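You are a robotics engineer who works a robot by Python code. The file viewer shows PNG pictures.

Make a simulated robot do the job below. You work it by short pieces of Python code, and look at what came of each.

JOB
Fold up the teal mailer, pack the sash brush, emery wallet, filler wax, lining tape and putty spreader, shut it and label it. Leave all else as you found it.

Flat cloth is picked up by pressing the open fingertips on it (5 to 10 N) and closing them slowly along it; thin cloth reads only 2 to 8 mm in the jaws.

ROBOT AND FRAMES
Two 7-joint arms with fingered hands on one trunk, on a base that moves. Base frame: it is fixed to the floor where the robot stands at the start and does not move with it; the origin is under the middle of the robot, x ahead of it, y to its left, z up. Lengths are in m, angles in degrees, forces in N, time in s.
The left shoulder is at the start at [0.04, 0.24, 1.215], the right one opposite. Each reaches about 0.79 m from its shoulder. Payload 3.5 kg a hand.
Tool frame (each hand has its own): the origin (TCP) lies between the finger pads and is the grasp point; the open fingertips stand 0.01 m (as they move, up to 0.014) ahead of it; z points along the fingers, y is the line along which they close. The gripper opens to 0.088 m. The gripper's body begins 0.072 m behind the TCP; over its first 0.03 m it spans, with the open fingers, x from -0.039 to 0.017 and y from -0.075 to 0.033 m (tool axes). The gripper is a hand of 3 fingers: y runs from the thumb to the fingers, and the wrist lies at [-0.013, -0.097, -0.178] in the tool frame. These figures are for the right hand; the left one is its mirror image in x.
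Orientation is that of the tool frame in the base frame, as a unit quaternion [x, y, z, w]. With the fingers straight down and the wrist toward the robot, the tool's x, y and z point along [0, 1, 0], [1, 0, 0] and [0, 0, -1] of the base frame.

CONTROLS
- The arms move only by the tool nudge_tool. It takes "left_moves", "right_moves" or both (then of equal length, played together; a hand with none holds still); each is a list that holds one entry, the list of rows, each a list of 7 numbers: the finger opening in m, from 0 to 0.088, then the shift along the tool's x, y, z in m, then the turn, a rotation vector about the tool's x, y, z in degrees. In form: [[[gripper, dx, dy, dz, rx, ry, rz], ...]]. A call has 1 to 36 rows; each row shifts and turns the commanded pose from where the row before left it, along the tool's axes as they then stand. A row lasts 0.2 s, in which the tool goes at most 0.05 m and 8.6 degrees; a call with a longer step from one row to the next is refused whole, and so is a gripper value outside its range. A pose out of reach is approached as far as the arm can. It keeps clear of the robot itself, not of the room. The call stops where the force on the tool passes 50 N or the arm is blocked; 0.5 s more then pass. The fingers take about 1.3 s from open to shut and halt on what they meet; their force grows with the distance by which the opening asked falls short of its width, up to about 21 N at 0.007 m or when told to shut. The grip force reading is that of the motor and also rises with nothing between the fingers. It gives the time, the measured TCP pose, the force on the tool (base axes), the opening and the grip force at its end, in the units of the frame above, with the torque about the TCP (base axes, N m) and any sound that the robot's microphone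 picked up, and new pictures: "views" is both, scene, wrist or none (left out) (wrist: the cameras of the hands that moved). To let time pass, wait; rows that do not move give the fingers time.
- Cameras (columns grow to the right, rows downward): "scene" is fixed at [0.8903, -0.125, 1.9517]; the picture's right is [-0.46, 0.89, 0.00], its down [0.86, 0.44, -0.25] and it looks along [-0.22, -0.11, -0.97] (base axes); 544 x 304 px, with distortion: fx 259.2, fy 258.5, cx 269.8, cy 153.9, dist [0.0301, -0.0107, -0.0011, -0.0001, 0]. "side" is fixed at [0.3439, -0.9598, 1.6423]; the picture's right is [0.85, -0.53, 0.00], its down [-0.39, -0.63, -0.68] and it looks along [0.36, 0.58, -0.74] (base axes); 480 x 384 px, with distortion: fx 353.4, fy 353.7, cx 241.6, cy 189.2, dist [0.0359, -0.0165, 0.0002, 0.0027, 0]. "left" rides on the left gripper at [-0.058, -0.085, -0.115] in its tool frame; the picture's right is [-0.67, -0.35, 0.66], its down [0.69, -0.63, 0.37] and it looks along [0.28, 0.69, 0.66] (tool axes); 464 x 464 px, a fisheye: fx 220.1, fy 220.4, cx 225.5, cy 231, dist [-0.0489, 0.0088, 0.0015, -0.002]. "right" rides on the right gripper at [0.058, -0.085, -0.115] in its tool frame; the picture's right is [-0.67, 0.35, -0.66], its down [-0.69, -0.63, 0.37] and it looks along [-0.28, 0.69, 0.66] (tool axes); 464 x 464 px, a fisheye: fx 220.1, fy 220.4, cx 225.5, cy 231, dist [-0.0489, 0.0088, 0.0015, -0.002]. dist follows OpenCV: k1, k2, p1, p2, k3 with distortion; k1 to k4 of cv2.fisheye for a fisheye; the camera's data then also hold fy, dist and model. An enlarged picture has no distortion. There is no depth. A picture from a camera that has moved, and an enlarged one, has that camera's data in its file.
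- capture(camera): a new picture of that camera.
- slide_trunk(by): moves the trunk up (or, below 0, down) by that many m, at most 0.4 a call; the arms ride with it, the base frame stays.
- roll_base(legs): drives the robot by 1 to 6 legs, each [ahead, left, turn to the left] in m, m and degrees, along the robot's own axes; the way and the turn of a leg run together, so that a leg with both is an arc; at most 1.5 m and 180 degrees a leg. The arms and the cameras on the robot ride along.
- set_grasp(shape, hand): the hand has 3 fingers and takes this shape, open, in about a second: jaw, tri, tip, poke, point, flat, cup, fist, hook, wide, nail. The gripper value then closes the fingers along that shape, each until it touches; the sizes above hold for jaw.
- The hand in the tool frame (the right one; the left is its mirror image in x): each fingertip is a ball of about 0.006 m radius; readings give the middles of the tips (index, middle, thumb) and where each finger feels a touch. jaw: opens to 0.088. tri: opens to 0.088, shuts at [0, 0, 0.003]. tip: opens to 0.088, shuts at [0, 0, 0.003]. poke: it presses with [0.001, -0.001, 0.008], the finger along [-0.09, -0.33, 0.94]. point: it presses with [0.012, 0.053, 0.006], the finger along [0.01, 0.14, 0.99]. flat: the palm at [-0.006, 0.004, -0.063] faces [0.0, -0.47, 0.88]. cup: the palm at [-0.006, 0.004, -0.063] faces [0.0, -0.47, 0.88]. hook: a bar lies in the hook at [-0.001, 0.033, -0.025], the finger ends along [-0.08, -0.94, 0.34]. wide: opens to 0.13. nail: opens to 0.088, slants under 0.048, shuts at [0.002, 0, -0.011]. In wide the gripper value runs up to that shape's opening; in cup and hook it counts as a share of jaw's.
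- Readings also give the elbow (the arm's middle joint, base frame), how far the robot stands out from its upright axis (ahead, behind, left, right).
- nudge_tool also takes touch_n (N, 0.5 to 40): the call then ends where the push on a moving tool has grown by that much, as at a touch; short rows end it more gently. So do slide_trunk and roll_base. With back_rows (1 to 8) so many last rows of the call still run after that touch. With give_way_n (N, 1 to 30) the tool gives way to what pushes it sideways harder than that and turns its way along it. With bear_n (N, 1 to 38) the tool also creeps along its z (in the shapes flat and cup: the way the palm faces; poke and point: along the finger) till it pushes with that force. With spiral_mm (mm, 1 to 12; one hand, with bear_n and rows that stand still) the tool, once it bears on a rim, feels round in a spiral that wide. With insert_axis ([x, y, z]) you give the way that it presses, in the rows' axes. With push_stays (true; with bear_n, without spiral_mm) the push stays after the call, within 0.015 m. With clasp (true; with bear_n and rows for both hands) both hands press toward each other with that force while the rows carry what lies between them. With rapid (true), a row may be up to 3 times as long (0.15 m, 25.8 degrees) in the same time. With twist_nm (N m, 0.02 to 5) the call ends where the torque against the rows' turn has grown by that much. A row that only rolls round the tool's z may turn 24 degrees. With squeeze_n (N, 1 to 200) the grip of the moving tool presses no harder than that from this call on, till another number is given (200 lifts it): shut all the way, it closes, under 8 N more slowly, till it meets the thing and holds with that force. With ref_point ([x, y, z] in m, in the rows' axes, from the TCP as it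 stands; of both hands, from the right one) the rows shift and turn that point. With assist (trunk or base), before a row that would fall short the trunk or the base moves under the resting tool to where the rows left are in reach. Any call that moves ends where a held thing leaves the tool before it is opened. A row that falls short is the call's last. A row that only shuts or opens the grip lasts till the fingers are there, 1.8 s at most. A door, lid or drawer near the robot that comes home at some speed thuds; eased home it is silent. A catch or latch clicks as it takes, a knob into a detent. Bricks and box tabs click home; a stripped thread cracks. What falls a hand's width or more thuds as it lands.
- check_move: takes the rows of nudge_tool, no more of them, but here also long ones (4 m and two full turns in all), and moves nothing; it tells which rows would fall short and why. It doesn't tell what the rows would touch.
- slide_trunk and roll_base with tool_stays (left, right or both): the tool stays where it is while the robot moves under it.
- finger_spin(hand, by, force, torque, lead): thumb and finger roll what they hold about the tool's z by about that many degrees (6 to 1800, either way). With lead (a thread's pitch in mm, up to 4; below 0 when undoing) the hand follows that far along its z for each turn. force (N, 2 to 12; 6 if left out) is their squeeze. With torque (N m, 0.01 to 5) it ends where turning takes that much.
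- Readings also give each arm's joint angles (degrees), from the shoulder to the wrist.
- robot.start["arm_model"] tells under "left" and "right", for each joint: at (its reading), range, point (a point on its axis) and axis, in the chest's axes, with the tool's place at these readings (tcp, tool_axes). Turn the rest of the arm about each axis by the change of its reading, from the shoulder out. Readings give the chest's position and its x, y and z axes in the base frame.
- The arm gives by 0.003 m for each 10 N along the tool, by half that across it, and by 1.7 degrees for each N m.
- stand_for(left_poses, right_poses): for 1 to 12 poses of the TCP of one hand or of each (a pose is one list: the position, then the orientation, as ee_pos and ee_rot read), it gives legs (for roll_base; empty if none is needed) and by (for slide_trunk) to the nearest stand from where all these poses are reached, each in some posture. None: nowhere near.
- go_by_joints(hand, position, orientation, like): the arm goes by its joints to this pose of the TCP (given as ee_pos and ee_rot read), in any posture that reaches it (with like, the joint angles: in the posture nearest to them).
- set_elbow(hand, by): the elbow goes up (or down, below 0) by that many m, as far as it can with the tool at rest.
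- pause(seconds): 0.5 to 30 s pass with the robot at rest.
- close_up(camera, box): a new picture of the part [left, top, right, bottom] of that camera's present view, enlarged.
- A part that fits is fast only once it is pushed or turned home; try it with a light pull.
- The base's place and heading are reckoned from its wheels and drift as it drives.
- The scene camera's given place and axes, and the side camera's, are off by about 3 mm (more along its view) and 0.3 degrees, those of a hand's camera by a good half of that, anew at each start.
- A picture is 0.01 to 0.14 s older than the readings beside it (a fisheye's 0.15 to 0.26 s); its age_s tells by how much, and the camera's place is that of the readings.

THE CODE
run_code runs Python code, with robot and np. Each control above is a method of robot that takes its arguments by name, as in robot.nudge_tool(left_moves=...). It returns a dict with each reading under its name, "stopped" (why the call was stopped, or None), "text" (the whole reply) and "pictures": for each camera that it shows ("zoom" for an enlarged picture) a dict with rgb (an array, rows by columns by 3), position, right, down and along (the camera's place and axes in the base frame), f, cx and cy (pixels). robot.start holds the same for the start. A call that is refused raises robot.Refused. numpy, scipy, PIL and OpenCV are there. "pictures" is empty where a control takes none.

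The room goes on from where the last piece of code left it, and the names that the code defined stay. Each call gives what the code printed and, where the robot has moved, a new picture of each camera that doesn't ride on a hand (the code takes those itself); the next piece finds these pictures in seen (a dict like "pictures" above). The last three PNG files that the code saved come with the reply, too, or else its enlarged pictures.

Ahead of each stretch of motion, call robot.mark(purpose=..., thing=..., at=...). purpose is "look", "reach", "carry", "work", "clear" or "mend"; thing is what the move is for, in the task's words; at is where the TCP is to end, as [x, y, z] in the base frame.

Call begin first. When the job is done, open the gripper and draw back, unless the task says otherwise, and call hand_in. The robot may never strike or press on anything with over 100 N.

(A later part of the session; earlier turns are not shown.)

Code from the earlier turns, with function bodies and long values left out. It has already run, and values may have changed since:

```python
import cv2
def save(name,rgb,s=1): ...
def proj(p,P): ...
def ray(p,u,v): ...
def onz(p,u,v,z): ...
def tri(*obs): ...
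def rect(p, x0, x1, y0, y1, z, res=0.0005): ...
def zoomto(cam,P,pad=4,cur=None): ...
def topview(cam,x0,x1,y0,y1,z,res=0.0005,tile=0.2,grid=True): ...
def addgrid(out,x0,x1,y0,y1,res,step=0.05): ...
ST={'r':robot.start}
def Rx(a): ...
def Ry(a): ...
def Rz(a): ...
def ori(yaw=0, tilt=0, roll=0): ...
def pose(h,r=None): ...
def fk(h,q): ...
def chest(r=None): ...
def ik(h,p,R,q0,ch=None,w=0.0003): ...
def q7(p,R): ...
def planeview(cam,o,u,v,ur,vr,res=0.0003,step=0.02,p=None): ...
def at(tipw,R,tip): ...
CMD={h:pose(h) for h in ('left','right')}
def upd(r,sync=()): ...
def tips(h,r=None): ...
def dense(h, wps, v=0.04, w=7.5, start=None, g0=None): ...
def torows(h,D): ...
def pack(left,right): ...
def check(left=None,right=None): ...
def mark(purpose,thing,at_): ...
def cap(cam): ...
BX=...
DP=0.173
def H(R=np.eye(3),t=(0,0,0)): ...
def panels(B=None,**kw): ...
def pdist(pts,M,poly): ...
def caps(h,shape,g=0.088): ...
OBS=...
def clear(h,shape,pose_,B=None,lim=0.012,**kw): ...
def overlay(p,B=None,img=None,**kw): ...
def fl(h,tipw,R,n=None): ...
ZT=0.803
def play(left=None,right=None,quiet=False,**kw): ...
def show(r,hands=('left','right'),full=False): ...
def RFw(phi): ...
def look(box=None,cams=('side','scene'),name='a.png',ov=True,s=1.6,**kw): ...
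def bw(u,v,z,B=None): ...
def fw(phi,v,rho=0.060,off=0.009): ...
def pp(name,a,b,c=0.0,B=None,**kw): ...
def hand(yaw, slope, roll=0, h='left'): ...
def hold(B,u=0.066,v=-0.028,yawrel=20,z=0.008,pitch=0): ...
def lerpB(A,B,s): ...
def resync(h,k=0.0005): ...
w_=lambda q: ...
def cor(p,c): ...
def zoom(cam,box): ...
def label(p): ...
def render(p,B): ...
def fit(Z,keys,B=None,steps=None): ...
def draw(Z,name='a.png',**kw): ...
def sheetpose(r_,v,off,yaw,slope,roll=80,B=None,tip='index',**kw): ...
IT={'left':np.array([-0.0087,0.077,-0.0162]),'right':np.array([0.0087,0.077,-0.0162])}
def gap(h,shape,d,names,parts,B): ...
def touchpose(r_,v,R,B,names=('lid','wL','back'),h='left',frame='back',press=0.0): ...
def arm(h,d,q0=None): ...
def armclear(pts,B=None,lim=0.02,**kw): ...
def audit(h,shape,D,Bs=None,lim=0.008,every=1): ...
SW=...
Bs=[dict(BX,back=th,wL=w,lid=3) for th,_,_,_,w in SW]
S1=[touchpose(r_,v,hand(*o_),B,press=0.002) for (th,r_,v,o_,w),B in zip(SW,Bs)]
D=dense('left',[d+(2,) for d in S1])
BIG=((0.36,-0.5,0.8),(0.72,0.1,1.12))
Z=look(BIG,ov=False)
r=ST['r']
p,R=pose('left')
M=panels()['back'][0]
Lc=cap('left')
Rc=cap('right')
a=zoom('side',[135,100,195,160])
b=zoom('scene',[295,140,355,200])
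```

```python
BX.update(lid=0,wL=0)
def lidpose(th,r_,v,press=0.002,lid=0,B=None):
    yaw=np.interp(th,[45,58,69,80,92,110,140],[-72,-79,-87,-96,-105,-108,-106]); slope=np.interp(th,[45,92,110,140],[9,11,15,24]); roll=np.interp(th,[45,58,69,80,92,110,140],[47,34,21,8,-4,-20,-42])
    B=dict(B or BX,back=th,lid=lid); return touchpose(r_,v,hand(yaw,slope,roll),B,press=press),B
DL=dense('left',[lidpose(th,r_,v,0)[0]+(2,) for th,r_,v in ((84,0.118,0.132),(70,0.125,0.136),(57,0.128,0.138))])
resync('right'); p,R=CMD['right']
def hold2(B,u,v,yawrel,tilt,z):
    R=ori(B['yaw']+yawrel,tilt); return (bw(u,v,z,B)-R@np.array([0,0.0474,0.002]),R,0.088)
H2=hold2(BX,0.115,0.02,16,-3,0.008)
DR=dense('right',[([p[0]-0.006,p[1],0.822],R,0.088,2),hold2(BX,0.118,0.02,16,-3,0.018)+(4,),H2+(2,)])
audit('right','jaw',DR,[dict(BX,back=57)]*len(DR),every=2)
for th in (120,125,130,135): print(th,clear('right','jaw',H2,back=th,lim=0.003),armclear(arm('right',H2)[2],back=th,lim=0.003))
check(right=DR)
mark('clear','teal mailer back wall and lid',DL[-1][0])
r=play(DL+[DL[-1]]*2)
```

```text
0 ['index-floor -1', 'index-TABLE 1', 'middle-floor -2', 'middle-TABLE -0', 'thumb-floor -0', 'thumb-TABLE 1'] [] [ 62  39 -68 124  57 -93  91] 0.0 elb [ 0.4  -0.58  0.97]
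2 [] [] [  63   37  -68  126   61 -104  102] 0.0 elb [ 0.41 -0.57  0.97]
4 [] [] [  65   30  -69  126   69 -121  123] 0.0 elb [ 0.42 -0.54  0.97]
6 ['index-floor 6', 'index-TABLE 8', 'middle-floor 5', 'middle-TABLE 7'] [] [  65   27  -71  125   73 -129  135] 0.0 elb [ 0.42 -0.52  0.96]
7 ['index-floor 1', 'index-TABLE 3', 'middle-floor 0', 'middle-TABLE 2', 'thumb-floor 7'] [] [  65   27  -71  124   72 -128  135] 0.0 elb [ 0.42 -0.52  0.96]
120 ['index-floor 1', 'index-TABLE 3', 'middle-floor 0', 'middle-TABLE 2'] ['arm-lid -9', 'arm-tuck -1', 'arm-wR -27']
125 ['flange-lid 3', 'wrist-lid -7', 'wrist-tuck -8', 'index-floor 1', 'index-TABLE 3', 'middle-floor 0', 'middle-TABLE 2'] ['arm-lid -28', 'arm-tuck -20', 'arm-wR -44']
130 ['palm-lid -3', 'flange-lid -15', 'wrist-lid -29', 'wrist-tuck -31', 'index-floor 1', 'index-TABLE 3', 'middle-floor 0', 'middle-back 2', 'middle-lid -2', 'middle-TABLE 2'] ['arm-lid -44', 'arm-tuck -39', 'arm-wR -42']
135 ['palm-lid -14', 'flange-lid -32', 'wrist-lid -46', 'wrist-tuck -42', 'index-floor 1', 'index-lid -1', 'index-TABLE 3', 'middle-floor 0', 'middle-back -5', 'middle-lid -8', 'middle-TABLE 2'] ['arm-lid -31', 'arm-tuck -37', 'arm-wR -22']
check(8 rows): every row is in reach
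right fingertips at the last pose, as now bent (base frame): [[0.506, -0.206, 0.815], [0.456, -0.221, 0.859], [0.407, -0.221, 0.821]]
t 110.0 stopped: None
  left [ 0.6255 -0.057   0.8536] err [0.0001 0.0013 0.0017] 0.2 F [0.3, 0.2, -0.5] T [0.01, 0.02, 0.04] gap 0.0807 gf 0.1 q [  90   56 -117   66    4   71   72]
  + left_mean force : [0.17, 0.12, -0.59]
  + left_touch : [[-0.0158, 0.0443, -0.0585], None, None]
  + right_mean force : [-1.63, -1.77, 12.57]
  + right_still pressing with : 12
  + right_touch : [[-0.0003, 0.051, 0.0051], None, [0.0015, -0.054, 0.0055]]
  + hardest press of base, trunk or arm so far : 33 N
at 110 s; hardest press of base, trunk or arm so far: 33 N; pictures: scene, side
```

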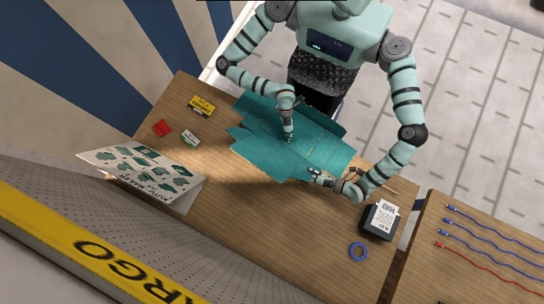

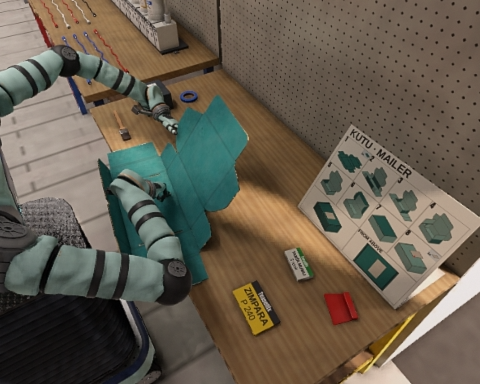

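```python
H3=hold2(BX,0.152,-0.245,26,-2,0.009)
p,R=CMD['right']
DR=dense('right',[([p[0]-0.003,p[1]-0.004,0.826],R,0.088,2),hold2(BX,0.15,-0.12,30,-1,0.035)+(4,),hold2(BX,0.152,-0.235,26,-2,0.026)+(4,),H3+(3,)])
audit('right','jaw',DR,[dict(BX,back=57)]*len(DR),every=2)
for th in (100,120,135,146): print(th,clear('right','jaw',H3,back=th,lid=9,lim=0.015),armclear(arm('right',H3)[2],back=th,lid=9))
check(right=DR)
P2=[(62,0.14,0.146,0),(72,0.155,0.152,2),(84,0.165,0.153,4),(96,0.17,0.153,6),(108,0.17,0.153,7),(120,0.17,0.153,8),(130,0.17,0.153,8),(139,0.17,0.153,8),(146,0.17,0.153,8)]
def lidpose(th,r_,v,press=0.002,lid=0,B=None):
    a=th+lid
    yaw=np.interp(a,[45,58,69,80,92,110,155],[-72,-79,-86,-93,-100,-102,-100]); slope=np.interp(a,[45,92,110,155],[9,10,12,20]); roll=np.interp(a,[45,58,69,80,92,110,155],[47,34,21,8,-4,-20,-60])
    B=dict(B or BX,back=th,lid=lid); return touchpose(r_-0.081,v,hand(yaw,slope,roll),B,press=press,frame='lid'),B
PB=[lidpose(th,r_,v,0.002,l) for th,r_,v,l in P2]
audit('left','flat',[a for a,b in PB],[b for a,b in PB])
DL=dense('left',[a+(2,) for a,b in PB]); check(DL);
c=zoom('scene',[250,0,420,110]); s=zoom('side',[0,60,160,260]); save('a.png',c['rgb'],2); save('b.png',s['rgb'],2)
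```

```text
0 ['index-floor 1', 'index-TABLE 3', 'middle-floor 0', 'middle-TABLE 2', 'thumb-floor 2', 'thumb-TABLE 3'] [] [ 62  40 -67 124  58 -93  91] 0.0 elb [ 0.4  -0.58  0.98]
2 [] [] [ 61  46 -65 130  61 -95  93] 0.0 elb [ 0.39 -0.61  0.99]
4 [] [] [ 57  59 -62 138  61 -91  93] 0.0 elb [ 0.36 -0.67  1.02]
6 [] [] [ 51  73 -58 142  60 -82  89] 0.0 elb [ 0.31 -0.72  1.05]
8 [] [] [ 32  80 -40 142  61 -74  77] 0.0 elb [ 0.25 -0.75  1.05]
10 [] [] [ 26  87 -38 141  58 -64  74] 0.0 elb [ 0.23 -0.76  1.08]
12 ['index-iR 2', 'index-TABLE 4', 'middle-iR 1', 'middle-TABLE 3', 'thumb-iR 6'] [] [ 24  87 -39 139  55 -62  73] 0.0 elb [ 0.22 -0.76  1.08]
100 ['index-iR 2', 'index-TABLE 4', 'middle-iR 1', 'middle-TABLE 3', 'thumb-iR 6'] []
120 ['index-iR 2', 'index-TABLE 4', 'middle-iR 1', 'middle-TABLE 3', 'thumb-iR 6'] []
135 ['index-iR 2', 'index-TABLE 4', 'middle-iR 1', 'middle-TABLE 3', 'thumb-iR 6'] []
146 ['index-iR 2', 'index-TABLE 4', 'middle-iR 1', 'middle-TABLE 3', 'thumb-iR 6'] []
check(13 rows): every row is in reach
right fingertips at the last pose, as now bent (base frame): [[0.509, -0.473, 0.816], [0.461, -0.496, 0.859], [0.413, -0.505, 0.82]]
0 ['index-wL -2'] [] [  92   57 -117   65    0   75   67] 0.0 elb [0.42 0.18 1.12]
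1 ['index-wL -2'] [] [  95   59 -115   66   -8   80   55] 0.0 elb [0.41 0.18 1.14]
2 ['index-wL -2'] [] [  97   64 -112   71  -15   82   41] 0.0 elb [0.4  0.2  1.16]
3 ['index-wL -3'] [] [  98   71 -110   82  -18   77   31] 0.0 elb [0.38 0.22 1.17]
4 ['index-wL -3'] [] [  97   77 -108   93  -18   68   23] 0.0 elb [0.35 0.24 1.17]
5 ['index-wL -3'] [] [  94   84 -106  103  -18   59   15] 0.0 elb [0.32 0.26 1.18]
6 ['index-wL -3'] [] [  91   88 -105  110  -17   53    6] 0.0 elb [0.3  0.27 1.17]
7 ['index-wL -3', 'thumb-wL 7'] [] [  87   90 -104  114  -16   49   -3] 0.0 elb [0.29 0.28 1.17]
8 ['index-wL -3', 'thumb-wL 6'] [] [  83   91 -102  116  -15   45  -11] 0.0 elb [0.28 0.29 1.16]
check(20 rows): every row is in reach
left fingertips at the last pose, as now bent (base frame): [[0.431, -0.061, 0.895], [0.435, -0.078, 0.909], [0.43, -0.018, 0.886]]
at 113 s; hardest press of base, trunk or arm so far: 33 N; pictures: scene, side, a.png, b.png
```

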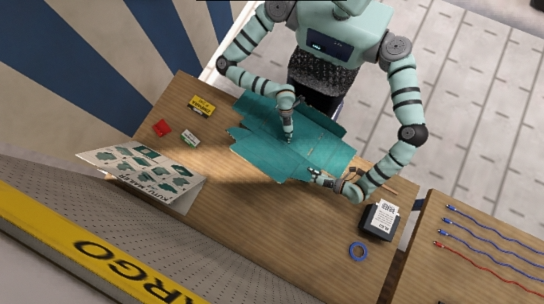

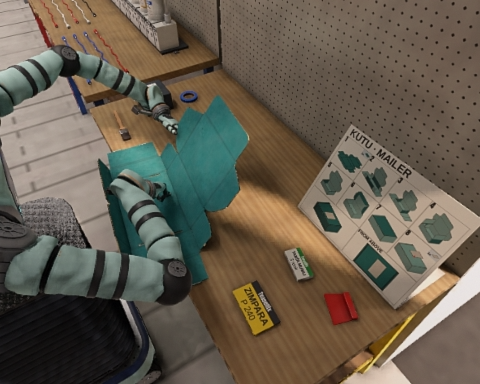

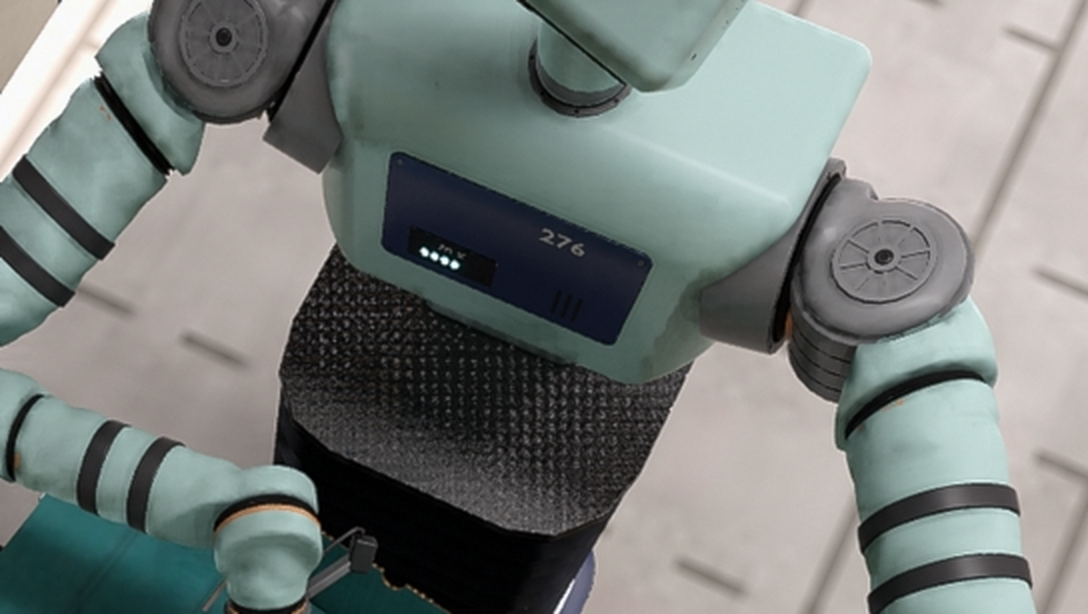

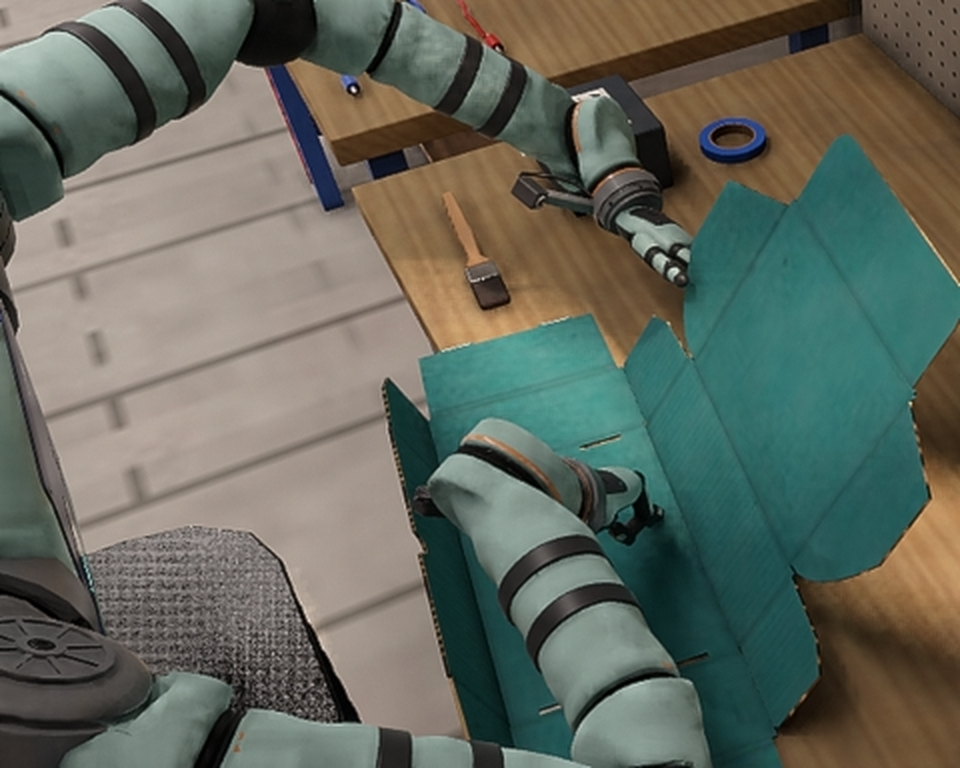

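```python
mark('reach','teal mailer side flap',H3[0])
r=play(right=DR); print(r['right_elbow'])
r=play(right=[H3]*5,bear_n=10,push_stays=True); print(tips('right'))
Z=look(BIG,ov=False); BX.update(back=57,lid=0)
BX.update(fit(Z,['x','y','yaw','back']))
PB=[lidpose(th,r_,v,0.002,l) for th,r_,v,l in P2]
DL=dense('left',[a+(2,) for a,b in PB[:6]])
mark('work','teal mailer back wall and lid',PB[-1][0][0])
r=play(DL+[DL[-1]]*2)
Z=look(((0.28,-0.5,0.8),(0.62,0.1,1.12)),ov=False); BX.update(back=120,lid=7)
BX.update(fit(Z,['x','y','yaw','back','lid'])); draw(Z)
```

```text
t 117.3 stopped: None
  right [ 0.4611 -0.488   0.8186] err [0.0011 0.0007 0.0014] 0.6 F [0.0, -0.6, -0.6] T [0.0, 0.0, 0.0] gap 0.0838 gf 0.1 q [ 36  91 -53 141  51 -57  78]
  + hardest press of base, trunk or arm so far : 33 N
[0.2354, -0.7564, 1.1082]
t 118.8 stopped: None
  right [ 0.4597 -0.4877  0.8099] err [-0.0003  0.001  -0.0073] 0.9 F [-3.4, -1.4, 7.2] T [0.1, -0.29, -0.02] gap 0.0881 gf 0.1 q [ 35  90 -53 140  48 -56  78]
  + left_mean force : [0.31, 0.16, -0.34]
  + left_touch : [[-0.0163, 0.0346, -0.058], None, None]
  + right_mean force : [-1.19, -0.53, 4.11]
  + right_still pressing with : 10
  + right_touch : [[0.0003, 0.0504, 0.0052], None, [0.0, -0.0499, 0.0075]]
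  + hardest press of base, trunk or arm so far : 33 N
[[ 0.5061 -0.4715  0.8071]
 [ 0.4595 -0.4952  0.8501]
 [ 0.4122 -0.504   0.81  ]]
fit {'x': 0.3786, 'y': -0.2173, 'yaw': -4.8, 'back': 49.4} 20900 5810
t 122.6 stopped: None
  left [ 0.5268 -0.021   0.9181] err [0.0002 0.0014 0.0014] 0.5 F [0.5, 0.6, -0.4] T [0.02, -0.01, -0.01] gap 0.0 gf 0.1 q [  94   86 -106  107  -18   58   15]
  + left_mean force : [0.52, 0.26, -0.45]
  + left_touch : [[-0.0171, 0.0874, -0.0207], None, None]
  + right_mean force : [1.66, 1.1, 12.51]
  + right_still pressing with : 10
  + right_touch : [[0.003, 0.0494, 0.0085], None, None]
  + hardest press of base, trunk or arm so far : 33 N
fit {'x': 0.3697, 'y': -0.2311, 'yaw': -6.4, 'back': 145.1, 'lid': 14.9} 78953 65038
at 123 s; hardest press of base, trunk or arm so far: 33 N; pictures: scene, side, a.png
```

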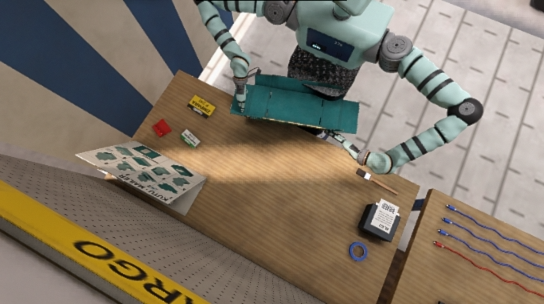

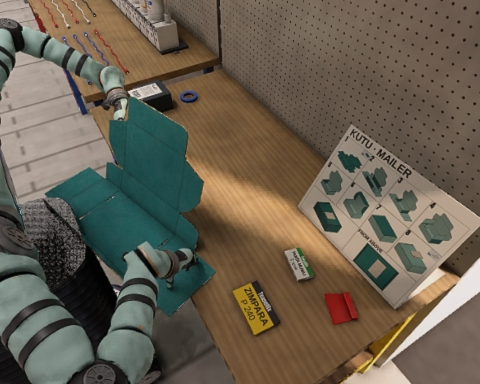

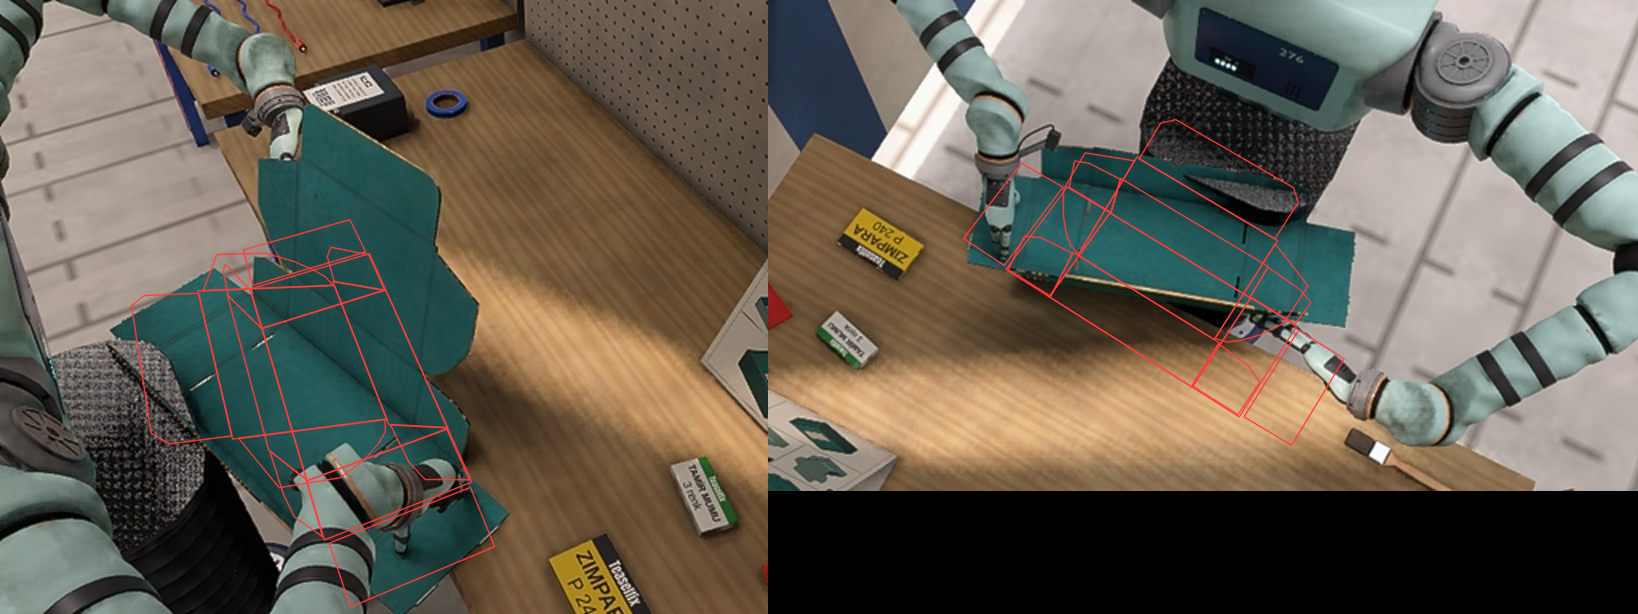

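```python
Z=look(((0.15,-0.56,0.78),(0.62,0.12,1.12)),ov=False)
pin=tips('right')[0]; yw=22
o=pin-Rz(yw)@np.array([0.152,-0.245,0]); BX.update(x=o[0],y=o[1],yaw=yw,back=75,lid=3)
for i in range(2): BX.update(fit(Z,['yaw','x','y','back','pitch','lid']))
draw(Z); print(tips('left'),tips('right'))
Lc=cap('left'); Rc=cap('right'); save('b.png',np.hstack([Lc['rgb'],Rc['rgb']]),1.6)
```

```text
fit {'yaw': 17.9, 'x': 0.2852, 'y': -0.2867, 'back': 68.1, 'pitch': -0.6, 'lid': 3.2} 27356 12107
fit {'yaw': 17.5, 'x': 0.2869, 'y': -0.2857, 'back': 68.4, 'pitch': -0.5, 'lid': 3.3} 10746 10439
[[ 0.4664 -0.0703  0.9518]
 [ 0.4804 -0.0847  0.9628]
 [ 0.4615 -0.0278  0.9444]] [[ 0.5027 -0.4715  0.8073]
 [ 0.4605 -0.4929  0.8517]
 [ 0.4137 -0.5016  0.8111]]
at 127 s; hardest press of base, trunk or arm so far: 33 N; pictures: a.png, b.png
```

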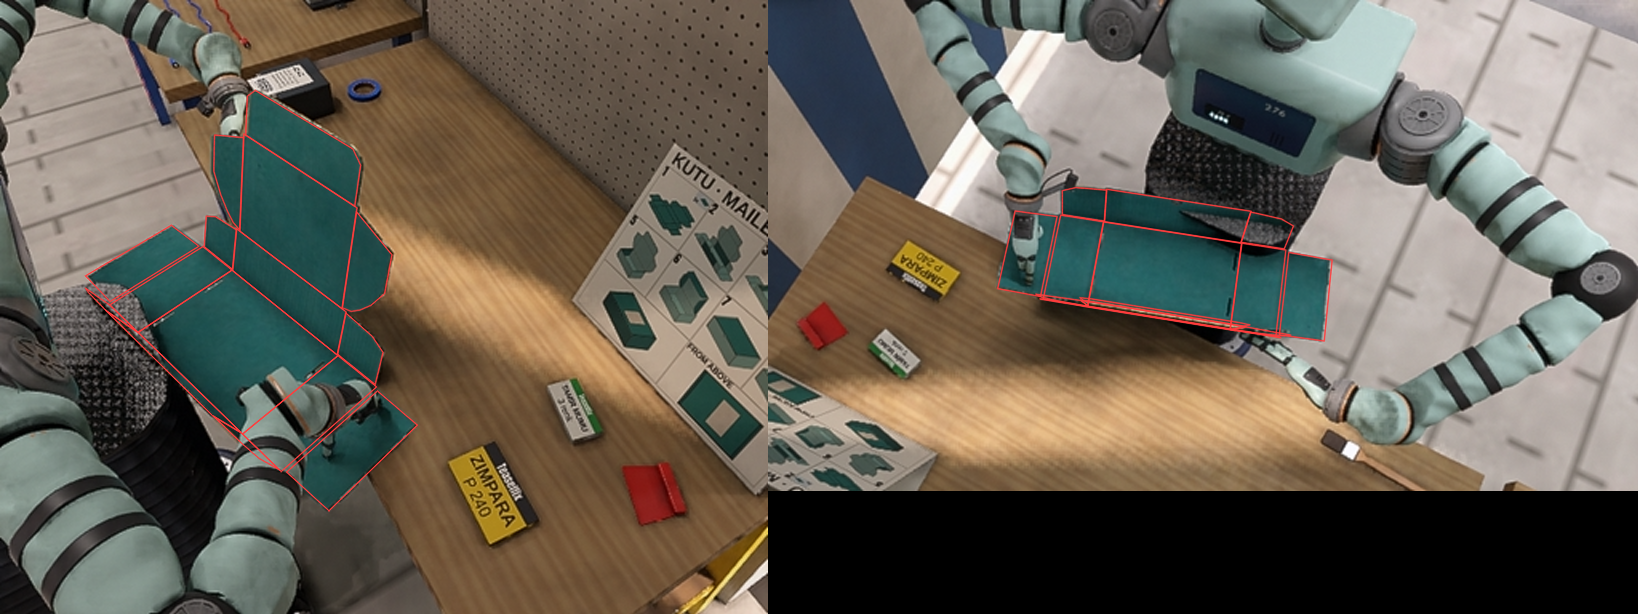

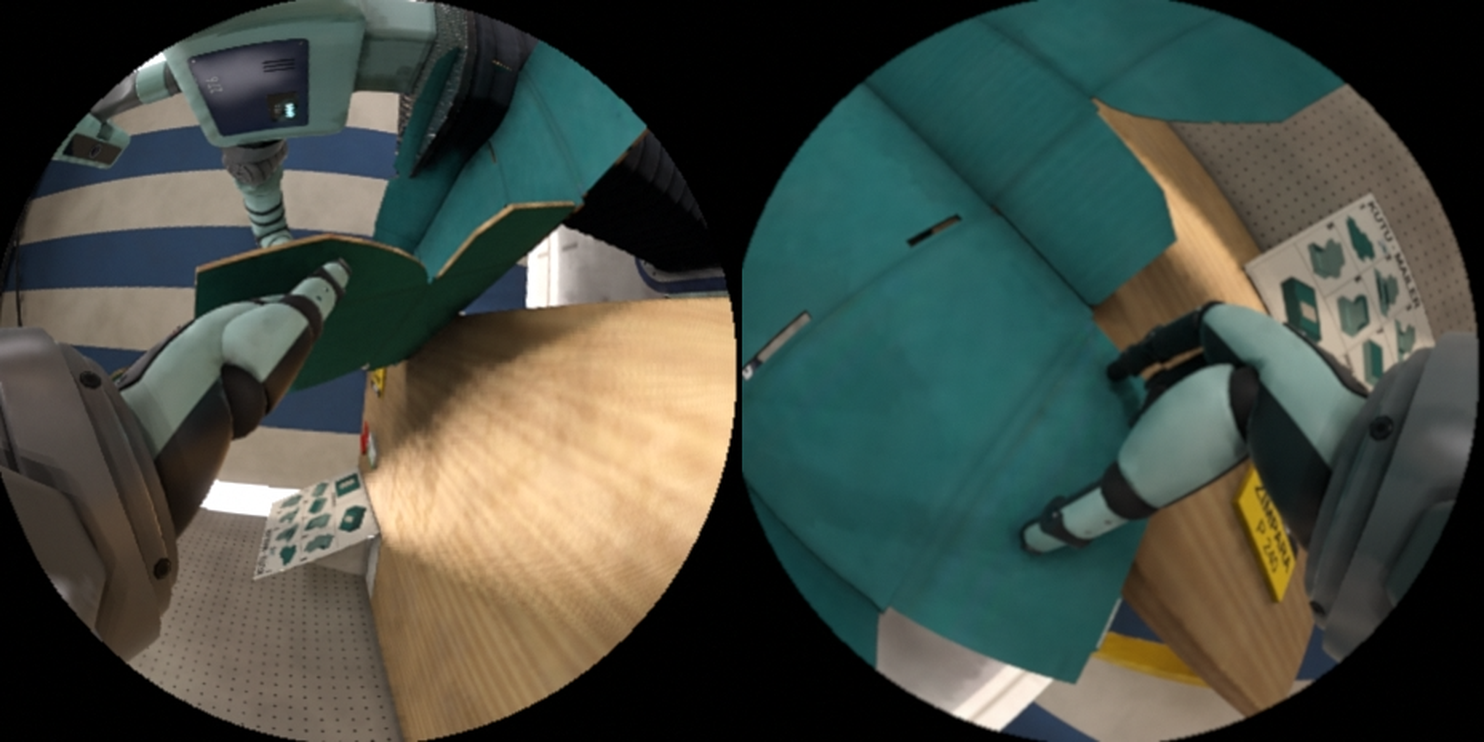

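```python
BX.update(pitch=0,lid=0); B42=dict(BX,back=42)
print(CMD['left'][0], Rz(-BX['yaw'])@(tips('left')[1]-bw(0,0,0)))
DL=dense('left',[fl('left',bw(0.285,0.195,0.135),hand(-100,13,-25),3),fl('left',bw(0.275,0.232,0.14),hand(-95,16,-18),2),fl('left',bw(0.20,0.215,0.135),hand(-85,25,-8),3),
   fl('left',bw(0.16,0.12,0.085),hand(-72,36,0),4),fl('left',bw(0.152,0.02,0.03),hand(-65,40,0),4),fl('left',bw(0.158,0.003,0.0105),hand(-65,40,0),3)])
audit('left','flat',DL,[B42]*len(DL),every=2)
pin=tips('right')[0]; pin[2]=0
def rotB(B,yw):
    o=np.array([B['x'],B['y'],0]); o2=pin+Rz(yw-B['yaw'])@(o-pin); return dict(B,x=o2[0],y=o2[1],yaw=yw)
yaws=(17.5,16,13,10,7,4,1.5,0)
D2=[fl('left',bw(0.173,0.003,0.0095,rotB(BX,y)),hand(-65+(17.5-y)*0.5,40,0)) for y in yaws]
print(rotB(BX,0)['x'],rotB(BX,0)['y'])
check(DL+D2);
```

```text
[ 0.5266 -0.0224  0.9167] [0.245  0.1335 0.1583]
0 [] [] [  92   86 -107  102  -19   63   15] 0.0 elb [0.31 0.27 1.17]
2 [] [] [  89   85 -109   92  -22   75   13] 0.0 elb [0.31 0.27 1.16]
4 [] [] [  92   95 -112   99  -25   73   22] 0.0 elb [0.27 0.29 1.18]
6 [] [] [  95  107 -114  119  -32   55   47] 0.0 elb [0.2 0.3 1.2]
8 [] [] [  95  112 -112  135  -44   38   77] 0.0 elb [0.18 0.3  1.2 ]
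10 [] [] [ 123   99 -145  142  -59   17  114] 0.003 elb [0.24 0.29 1.22]
12 [] [] [ 122   76 -145  142   17   -3   66] 0.007 elb [0.34 0.23 1.24]
14 [] [] [ 123   52 -145  142  -14  -28  127] 0.005 elb [0.42 0.12 1.25]
16 [] [] [ 124   37 -144  142   -5  -46  139] 0.0 elb [0.44 0.05 1.25]
18 ['index-floor 6', 'middle-floor 3'] [] [ 122   34 -143  138   -4  -46  140] 0.0 elb [0.45 0.04 1.23]
0.3527516162766249 -0.22941454678663759
check(27 rows): left hand would fall short: row 15, 16, 17, 18, 19, 23, 25, 26 (row 15: joint 1, 2 at its end (1 is at the shoulder); short by 0.013 m and 1.0 degrees; another posture of the arm reaches the last pose; with assist the robot looks for a place from which the rows are in reach)
left fingertips at the last pose, as now bent (base frame): [[0.507, -0.229, 0.819], [0.528, -0.226, 0.816], [0.469, -0.218, 0.842]]
at 129 s; hardest press of base, trunk or arm so far: 33 N; pictures: scene, side
```

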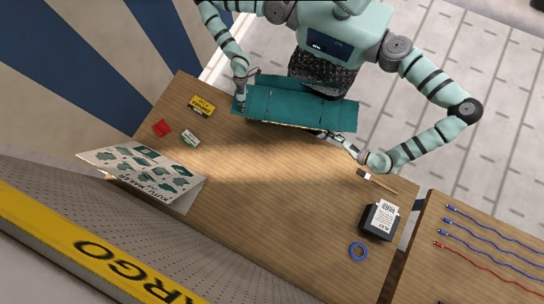

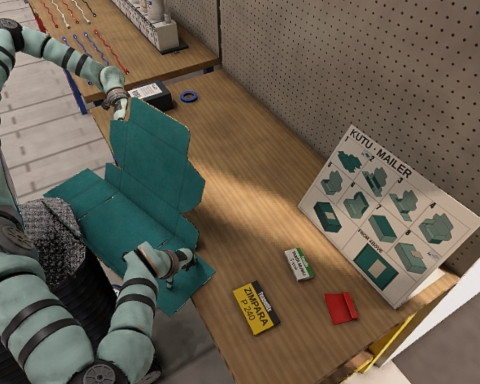

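```python
DL=dense('left',[fl('left',bw(0.285,0.165,0.135),hand(-100,13,-25),3),fl('left',bw(0.285,0.225,0.135),hand(-96,15,-18),2),fl('left',bw(0.215,0.222,0.135),hand(-92,18,-10),3),
   fl('left',bw(0.175,0.13,0.085),hand(-84,24,-3),4),fl('left',bw(0.158,0.03,0.032),hand(-76,31,0),4),fl('left',bw(0.158,0.003,0.0105),hand(-75,32,0),3)])
audit('left','flat',DL,[B42]*len(DL),every=2)
D2=[fl('left',bw(0.173,0.003,0.0095,rotB(BX,y)),hand(-75+(17.5-y)*0.2,32,0)) for y in yaws]
print([clear('left','flat',d,dict(rotB(BX,y),back=42),lim=0.008) for d,y in zip(D2[::7],yaws[::7])])
check(DL+D2);
```

```text
0 [] [] [  92   85 -107  103  -18   62   16] 0.0 elb [0.31 0.27 1.17]
2 [] [] [  90   83 -108   94  -19   70   16] 0.0 elb [0.32 0.26 1.16]
4 [] [] [  91   91 -112   95  -24   75   20] 0.0 elb [0.28 0.28 1.18]
6 [] [] [  92  100 -113  110  -26   65   32] 0.0 elb [0.24 0.3  1.19]
8 [] [] [  92  103 -114  122  -27   51   46] 0.0 elb [0.22 0.3  1.19]
10 [] [] [  92   99 -117  131  -25   31   61] 0.0 elb [0.25 0.29 1.19]
12 [] [] [  97   88 -124  136  -22    9   75] 0.0 elb [0.3  0.28 1.18]
14 [] [] [  99   73 -126  138  -10  -12   84] 0.0 elb [0.36 0.23 1.17]
16 [] [] [  98   63 -124  136   -2  -23   90] 0.0 elb [0.4  0.2  1.16]
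18 ['index-floor 5', 'middle-floor 3'] [] [  97   57 -123  133    0  -26   91] 0.0 elb [0.42 0.18 1.14]
[['index-floor 4', 'middle-floor 2', 'middle-back -0', 'middle-TABLE 4'], ['index-floor 4', 'index-TABLE 5', 'middle-floor 2', 'middle-back -0', 'middle-TABLE 4']]
check(27 rows): every row is in reach
left fingertips at the last pose, as now bent (base frame): [[0.507, -0.222, 0.817], [0.527, -0.227, 0.821], [0.473, -0.2, 0.837]]
at 131 s; hardest press of base, trunk or arm so far: 33 N; pictures: scene, side
```

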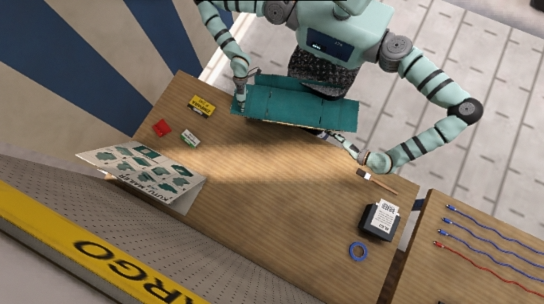

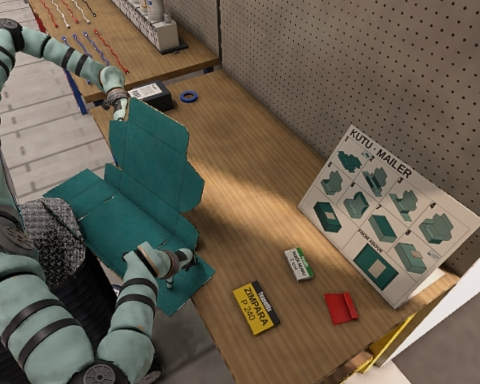

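```python
mark('mend','teal mailer',D2[-1][0])
r=play(DL[:12])
Z=look(((0.15,-0.56,0.78),(0.72,0.12,1.08)),ov=False); BX.update(back=44)
BX.update(fit(Z,['yaw','x','y','back','pitch'])); draw(Z); print(r['left_elbow'])
```

```text
t 134.7 stopped: None
  left [ 0.4025 -0.0303  0.8557] err [ 0.0018 -0.0002  0.0035] 0.4 F [0.2, -0.8, 0.7] T [0.01, -0.05, 0.02] gap 0.0 gf 0.1 q [  97   95 -122  135  -24   20   68]
  + right_still pressing with : 10
  + right_touch : [[0.0028, 0.0487, 0.0081], None, None]
  + hardest press of base, trunk or arm so far : 33 N
fit {'yaw': 18.0, 'x': 0.2853, 'y': -0.2883, 'back': 35.2, 'pitch': 1.3} 15862 10413
[0.2629, 0.2868, 1.1854]
at 135 s; hardest press of base, trunk or arm so far: 33 N; pictures: scene, side, a.png
```

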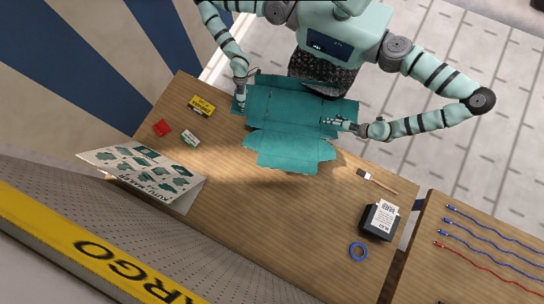

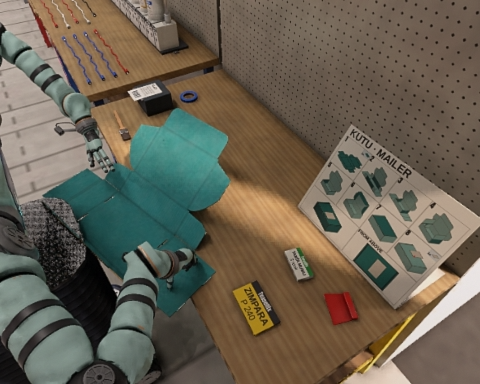

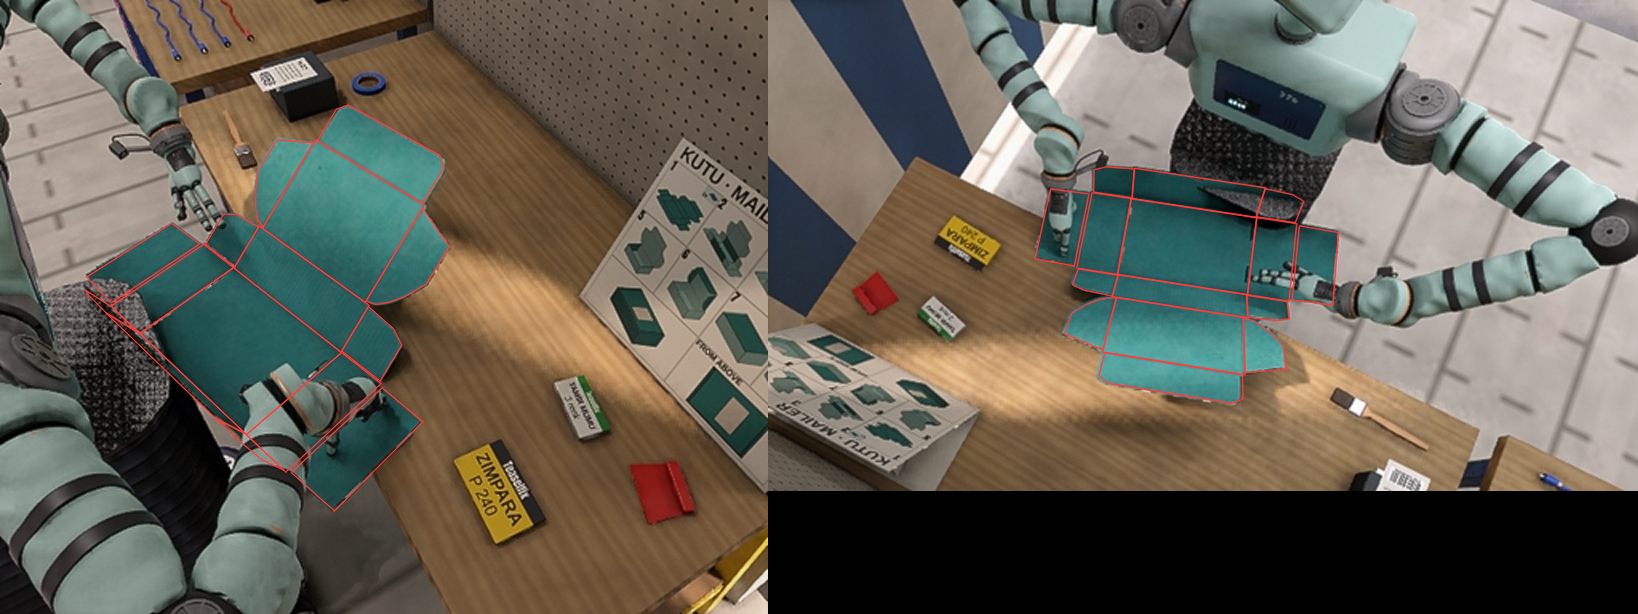

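```python
BX['pitch']=0
Da=dense('left',[fl('left',bw(0.158,0.03,0.030),hand(-76,31,0),3),fl('left',bw(0.160,0.003,0.0085),hand(-75,32,0),3)])
yaws=(18,16.5,14,11,8,5,2,0,-1)
D2=[fl('left',bw(0.174,0.003,0.007,rotB(BX,y)),hand(-75+(17.5-y)*0.2,32,0)) for y in yaws]
r=play(Da+D2+[D2[-1]]*2); print(tips('left'),tips('right'))
BX.update(rotB(BX,0))
Z=look(((0.25,-0.56,0.78),(0.8,0.12,1.02)),ov=False)
BX.update(fit(Z,['yaw','x','y','back'])); draw(Z)
```

```text
t 140.9 stopped: None
  left [ 0.4954 -0.1509  0.7896] err [ 0.0002 -0.0003  0.0036] 0.4 F [-0.7, -1.2, 0.3] T [-0.1, -0.11, -0.11] gap 0.0 gf 0.0 q [ 100   57 -120  118    0  -11   90]
  + left_mean force : [-1.32, -1.04, 1.51]
  + left_touch : [None, [0.0113, 0.0881, -0.0111], None]
  + right_mean force : [-0.36, 0.79, 10.79]
  + right_still pressing with : 10
  + right_touch : [[0.0032, 0.0459, 0.0092], None, None]
  + hardest press of base, trunk or arm so far : 33 N
[[ 0.5115 -0.2256  0.8199]
 [ 0.5307 -0.2281  0.8174]
 [ 0.4774 -0.2012  0.8358]] [[ 0.4996 -0.4747  0.8076]
 [ 0.4607 -0.4949  0.853 ]
 [ 0.4136 -0.5036  0.8127]]
fit {'yaw': 1.5, 'x': 0.3402, 'y': -0.233, 'back': 24.0} 19095 8079
at 141 s; hardest press of base, trunk or arm so far: 33 N; pictures: scene, side, a.png
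```

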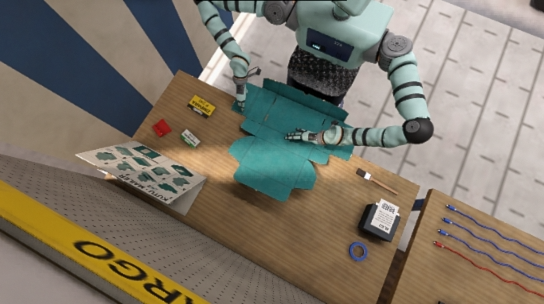

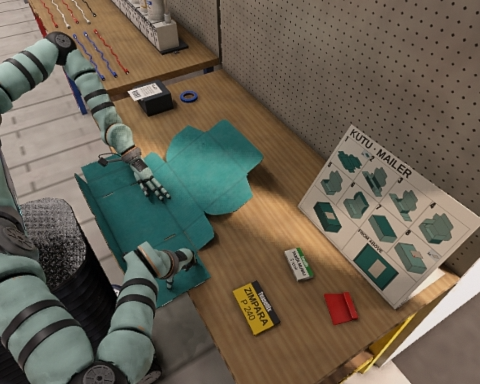

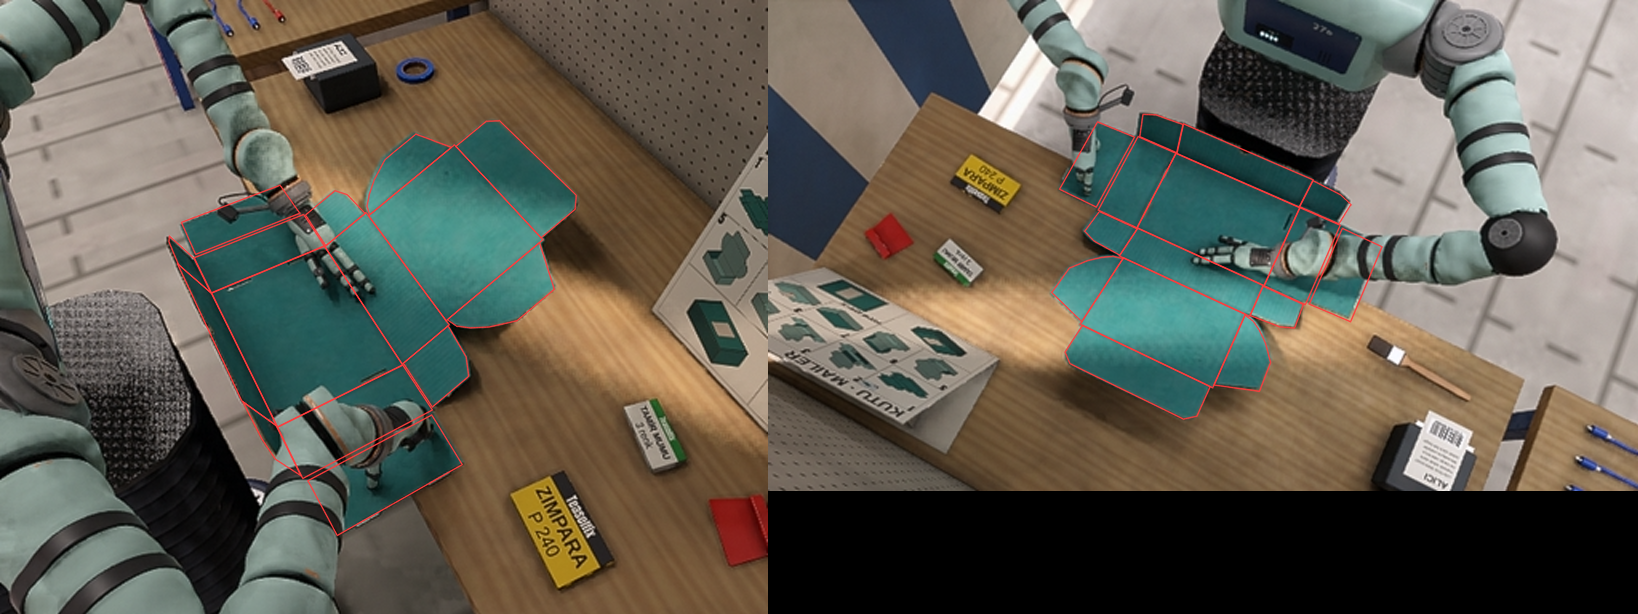

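```python
resync('right'); p,R=CMD['right']
B2=dict(BX,x=BX['x']+0.076,yaw=1)
r=play(right=dense('right',[([p[0],p[1],0.820],R,0.088,2)]),quiet=True)
pl,Rl=CMD['left']
DL=dense('left',[(pl+[0.006,0,-0.001],Rl,None,1),(pl+[0.070,0,-0.001],Rl,None,5),(pl+[0.076,0,-0.001],Rl,None,1)])
DR=dense('right',[hold2(B2,0.140,-0.243,22,0.5,0.017)+(7,)])
r=play(DL,DR); BX.update(B2)
Z=look(((0.35,-0.56,0.78),(0.9,0.12,1.0)),ov=False)
BX.update(fit(Z,['yaw','x','y','back'])); draw(Z); print(r['right_fingertips'],tips('right'),r['right_elbow'])
```

```text
t 146.2 stopped: None
  left [ 0.5722 -0.1532  0.7866] err [ 0.001  -0.0026  0.0016] 0.2 F [-1.1, -0.6, 1.7] T [-0.09, -0.02, -0.09] gap 0.0 gf 0.1 q [ 100   52 -120  101   -1    4   87]
  right [ 0.5174 -0.4907  0.8251] err [0.0006 0.0013 0.002 ] 0.4 F [0.1, -0.4, 0.9] T [-0.02, 0.04, 0.04] gap 0.079 gf 0.0 q [ 42  87 -53 130  59 -51  62]
  + left_touch : [None, [0.0106, 0.0871, -0.0087], None]
  + right_touch : [None, None, [0.0024, -0.0548, 0.0059]]
  + hardest press of base, trunk or arm so far : 33 N
fit {'yaw': -5.0, 'x': 0.4012, 'y': -0.2171, 'back': 6.2} 39609 19962
[[0.0003, 0.0458, 0.0029], [-0.0068, -0.0036, -0.0402], [0.0002, -0.0508, 0.0013]] [[ 0.5594 -0.4724  0.8226]
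 [ 0.5165 -0.4987  0.8652]
 [ 0.4706 -0.5105  0.8234]] [0.2559, -0.75, 1.0983]
at 147 s; hardest press of base, trunk or arm so far: 33 N; pictures: scene, side, a.png
```

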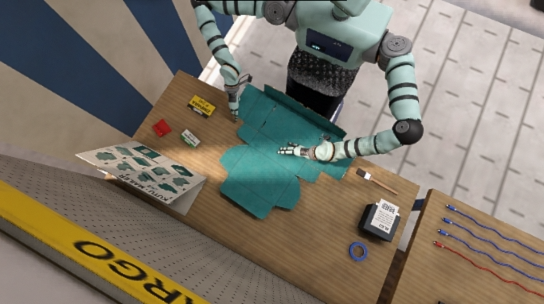

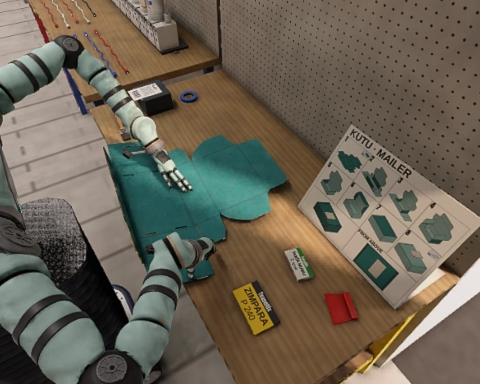

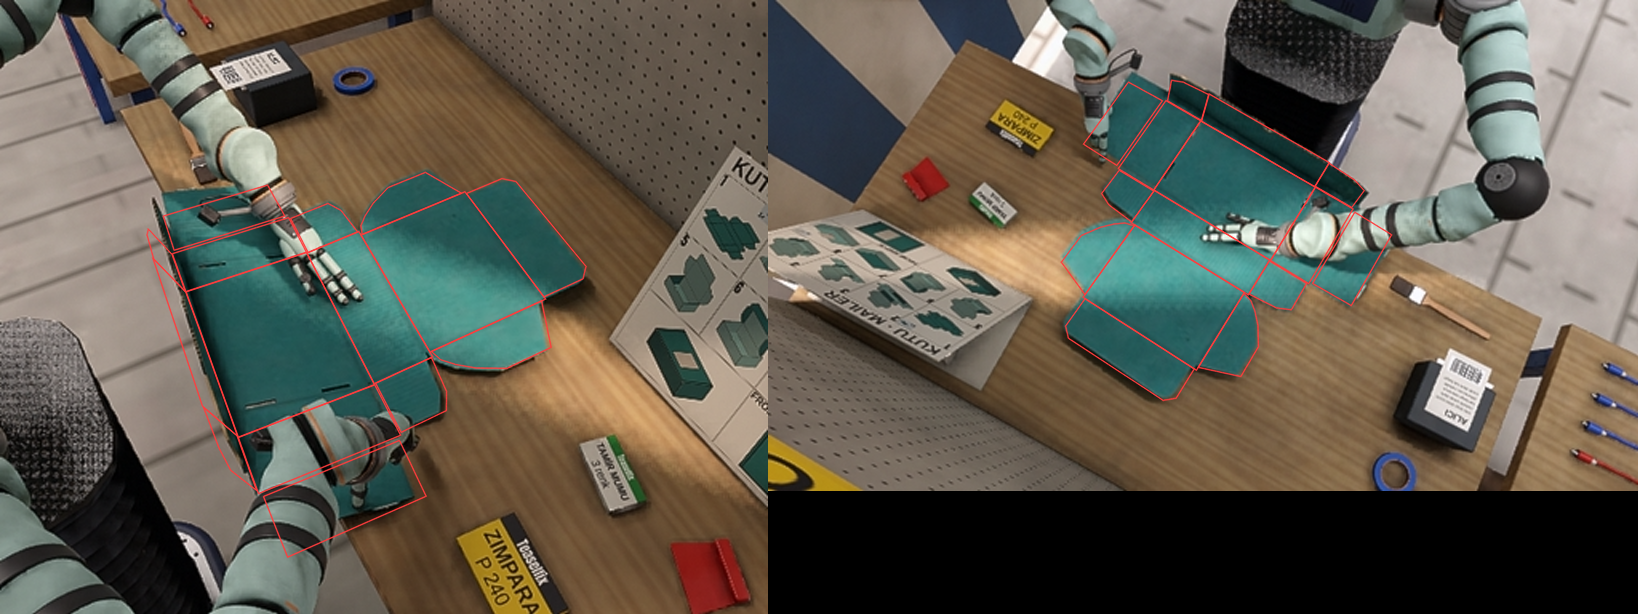

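```python
_panels=panels
def panels(B=None,**kw):
    B=dict(B or BX,**kw); P=_panels(B); a=B.get('rock',0)
    if a:
        F=H(Rz(B['yaw']),(B['x'],B['y'],ZT+0.001))@H(t=(DP,0,0)); T=F@H(Ry(a))@np.linalg.inv(F)
        P={k:(T@M,poly) for k,(M,poly) in P.items()}
    return P
BX.update(rock=18,back=26,front=73)
for i in range(2): BX.update(fit(Z,['rock','back','yaw','x','y']))
draw(Z); print(tips('left'))
```

```text
fit {'rock': 15.5, 'back': 22.7, 'yaw': -6.3, 'x': 0.3961, 'y': -0.2129} 16036 10950
fit {'rock': 15.4, 'back': 22.7, 'yaw': -6.3, 'x': 0.3962, 'y': -0.213} 10861 10816
[[ 0.5869 -0.2267  0.8151]
 [ 0.6079 -0.2305  0.8132]
 [ 0.5544 -0.2037  0.8327]]
at 147 s; hardest press of base, trunk or arm so far: 33 N; pictures: a.png
```

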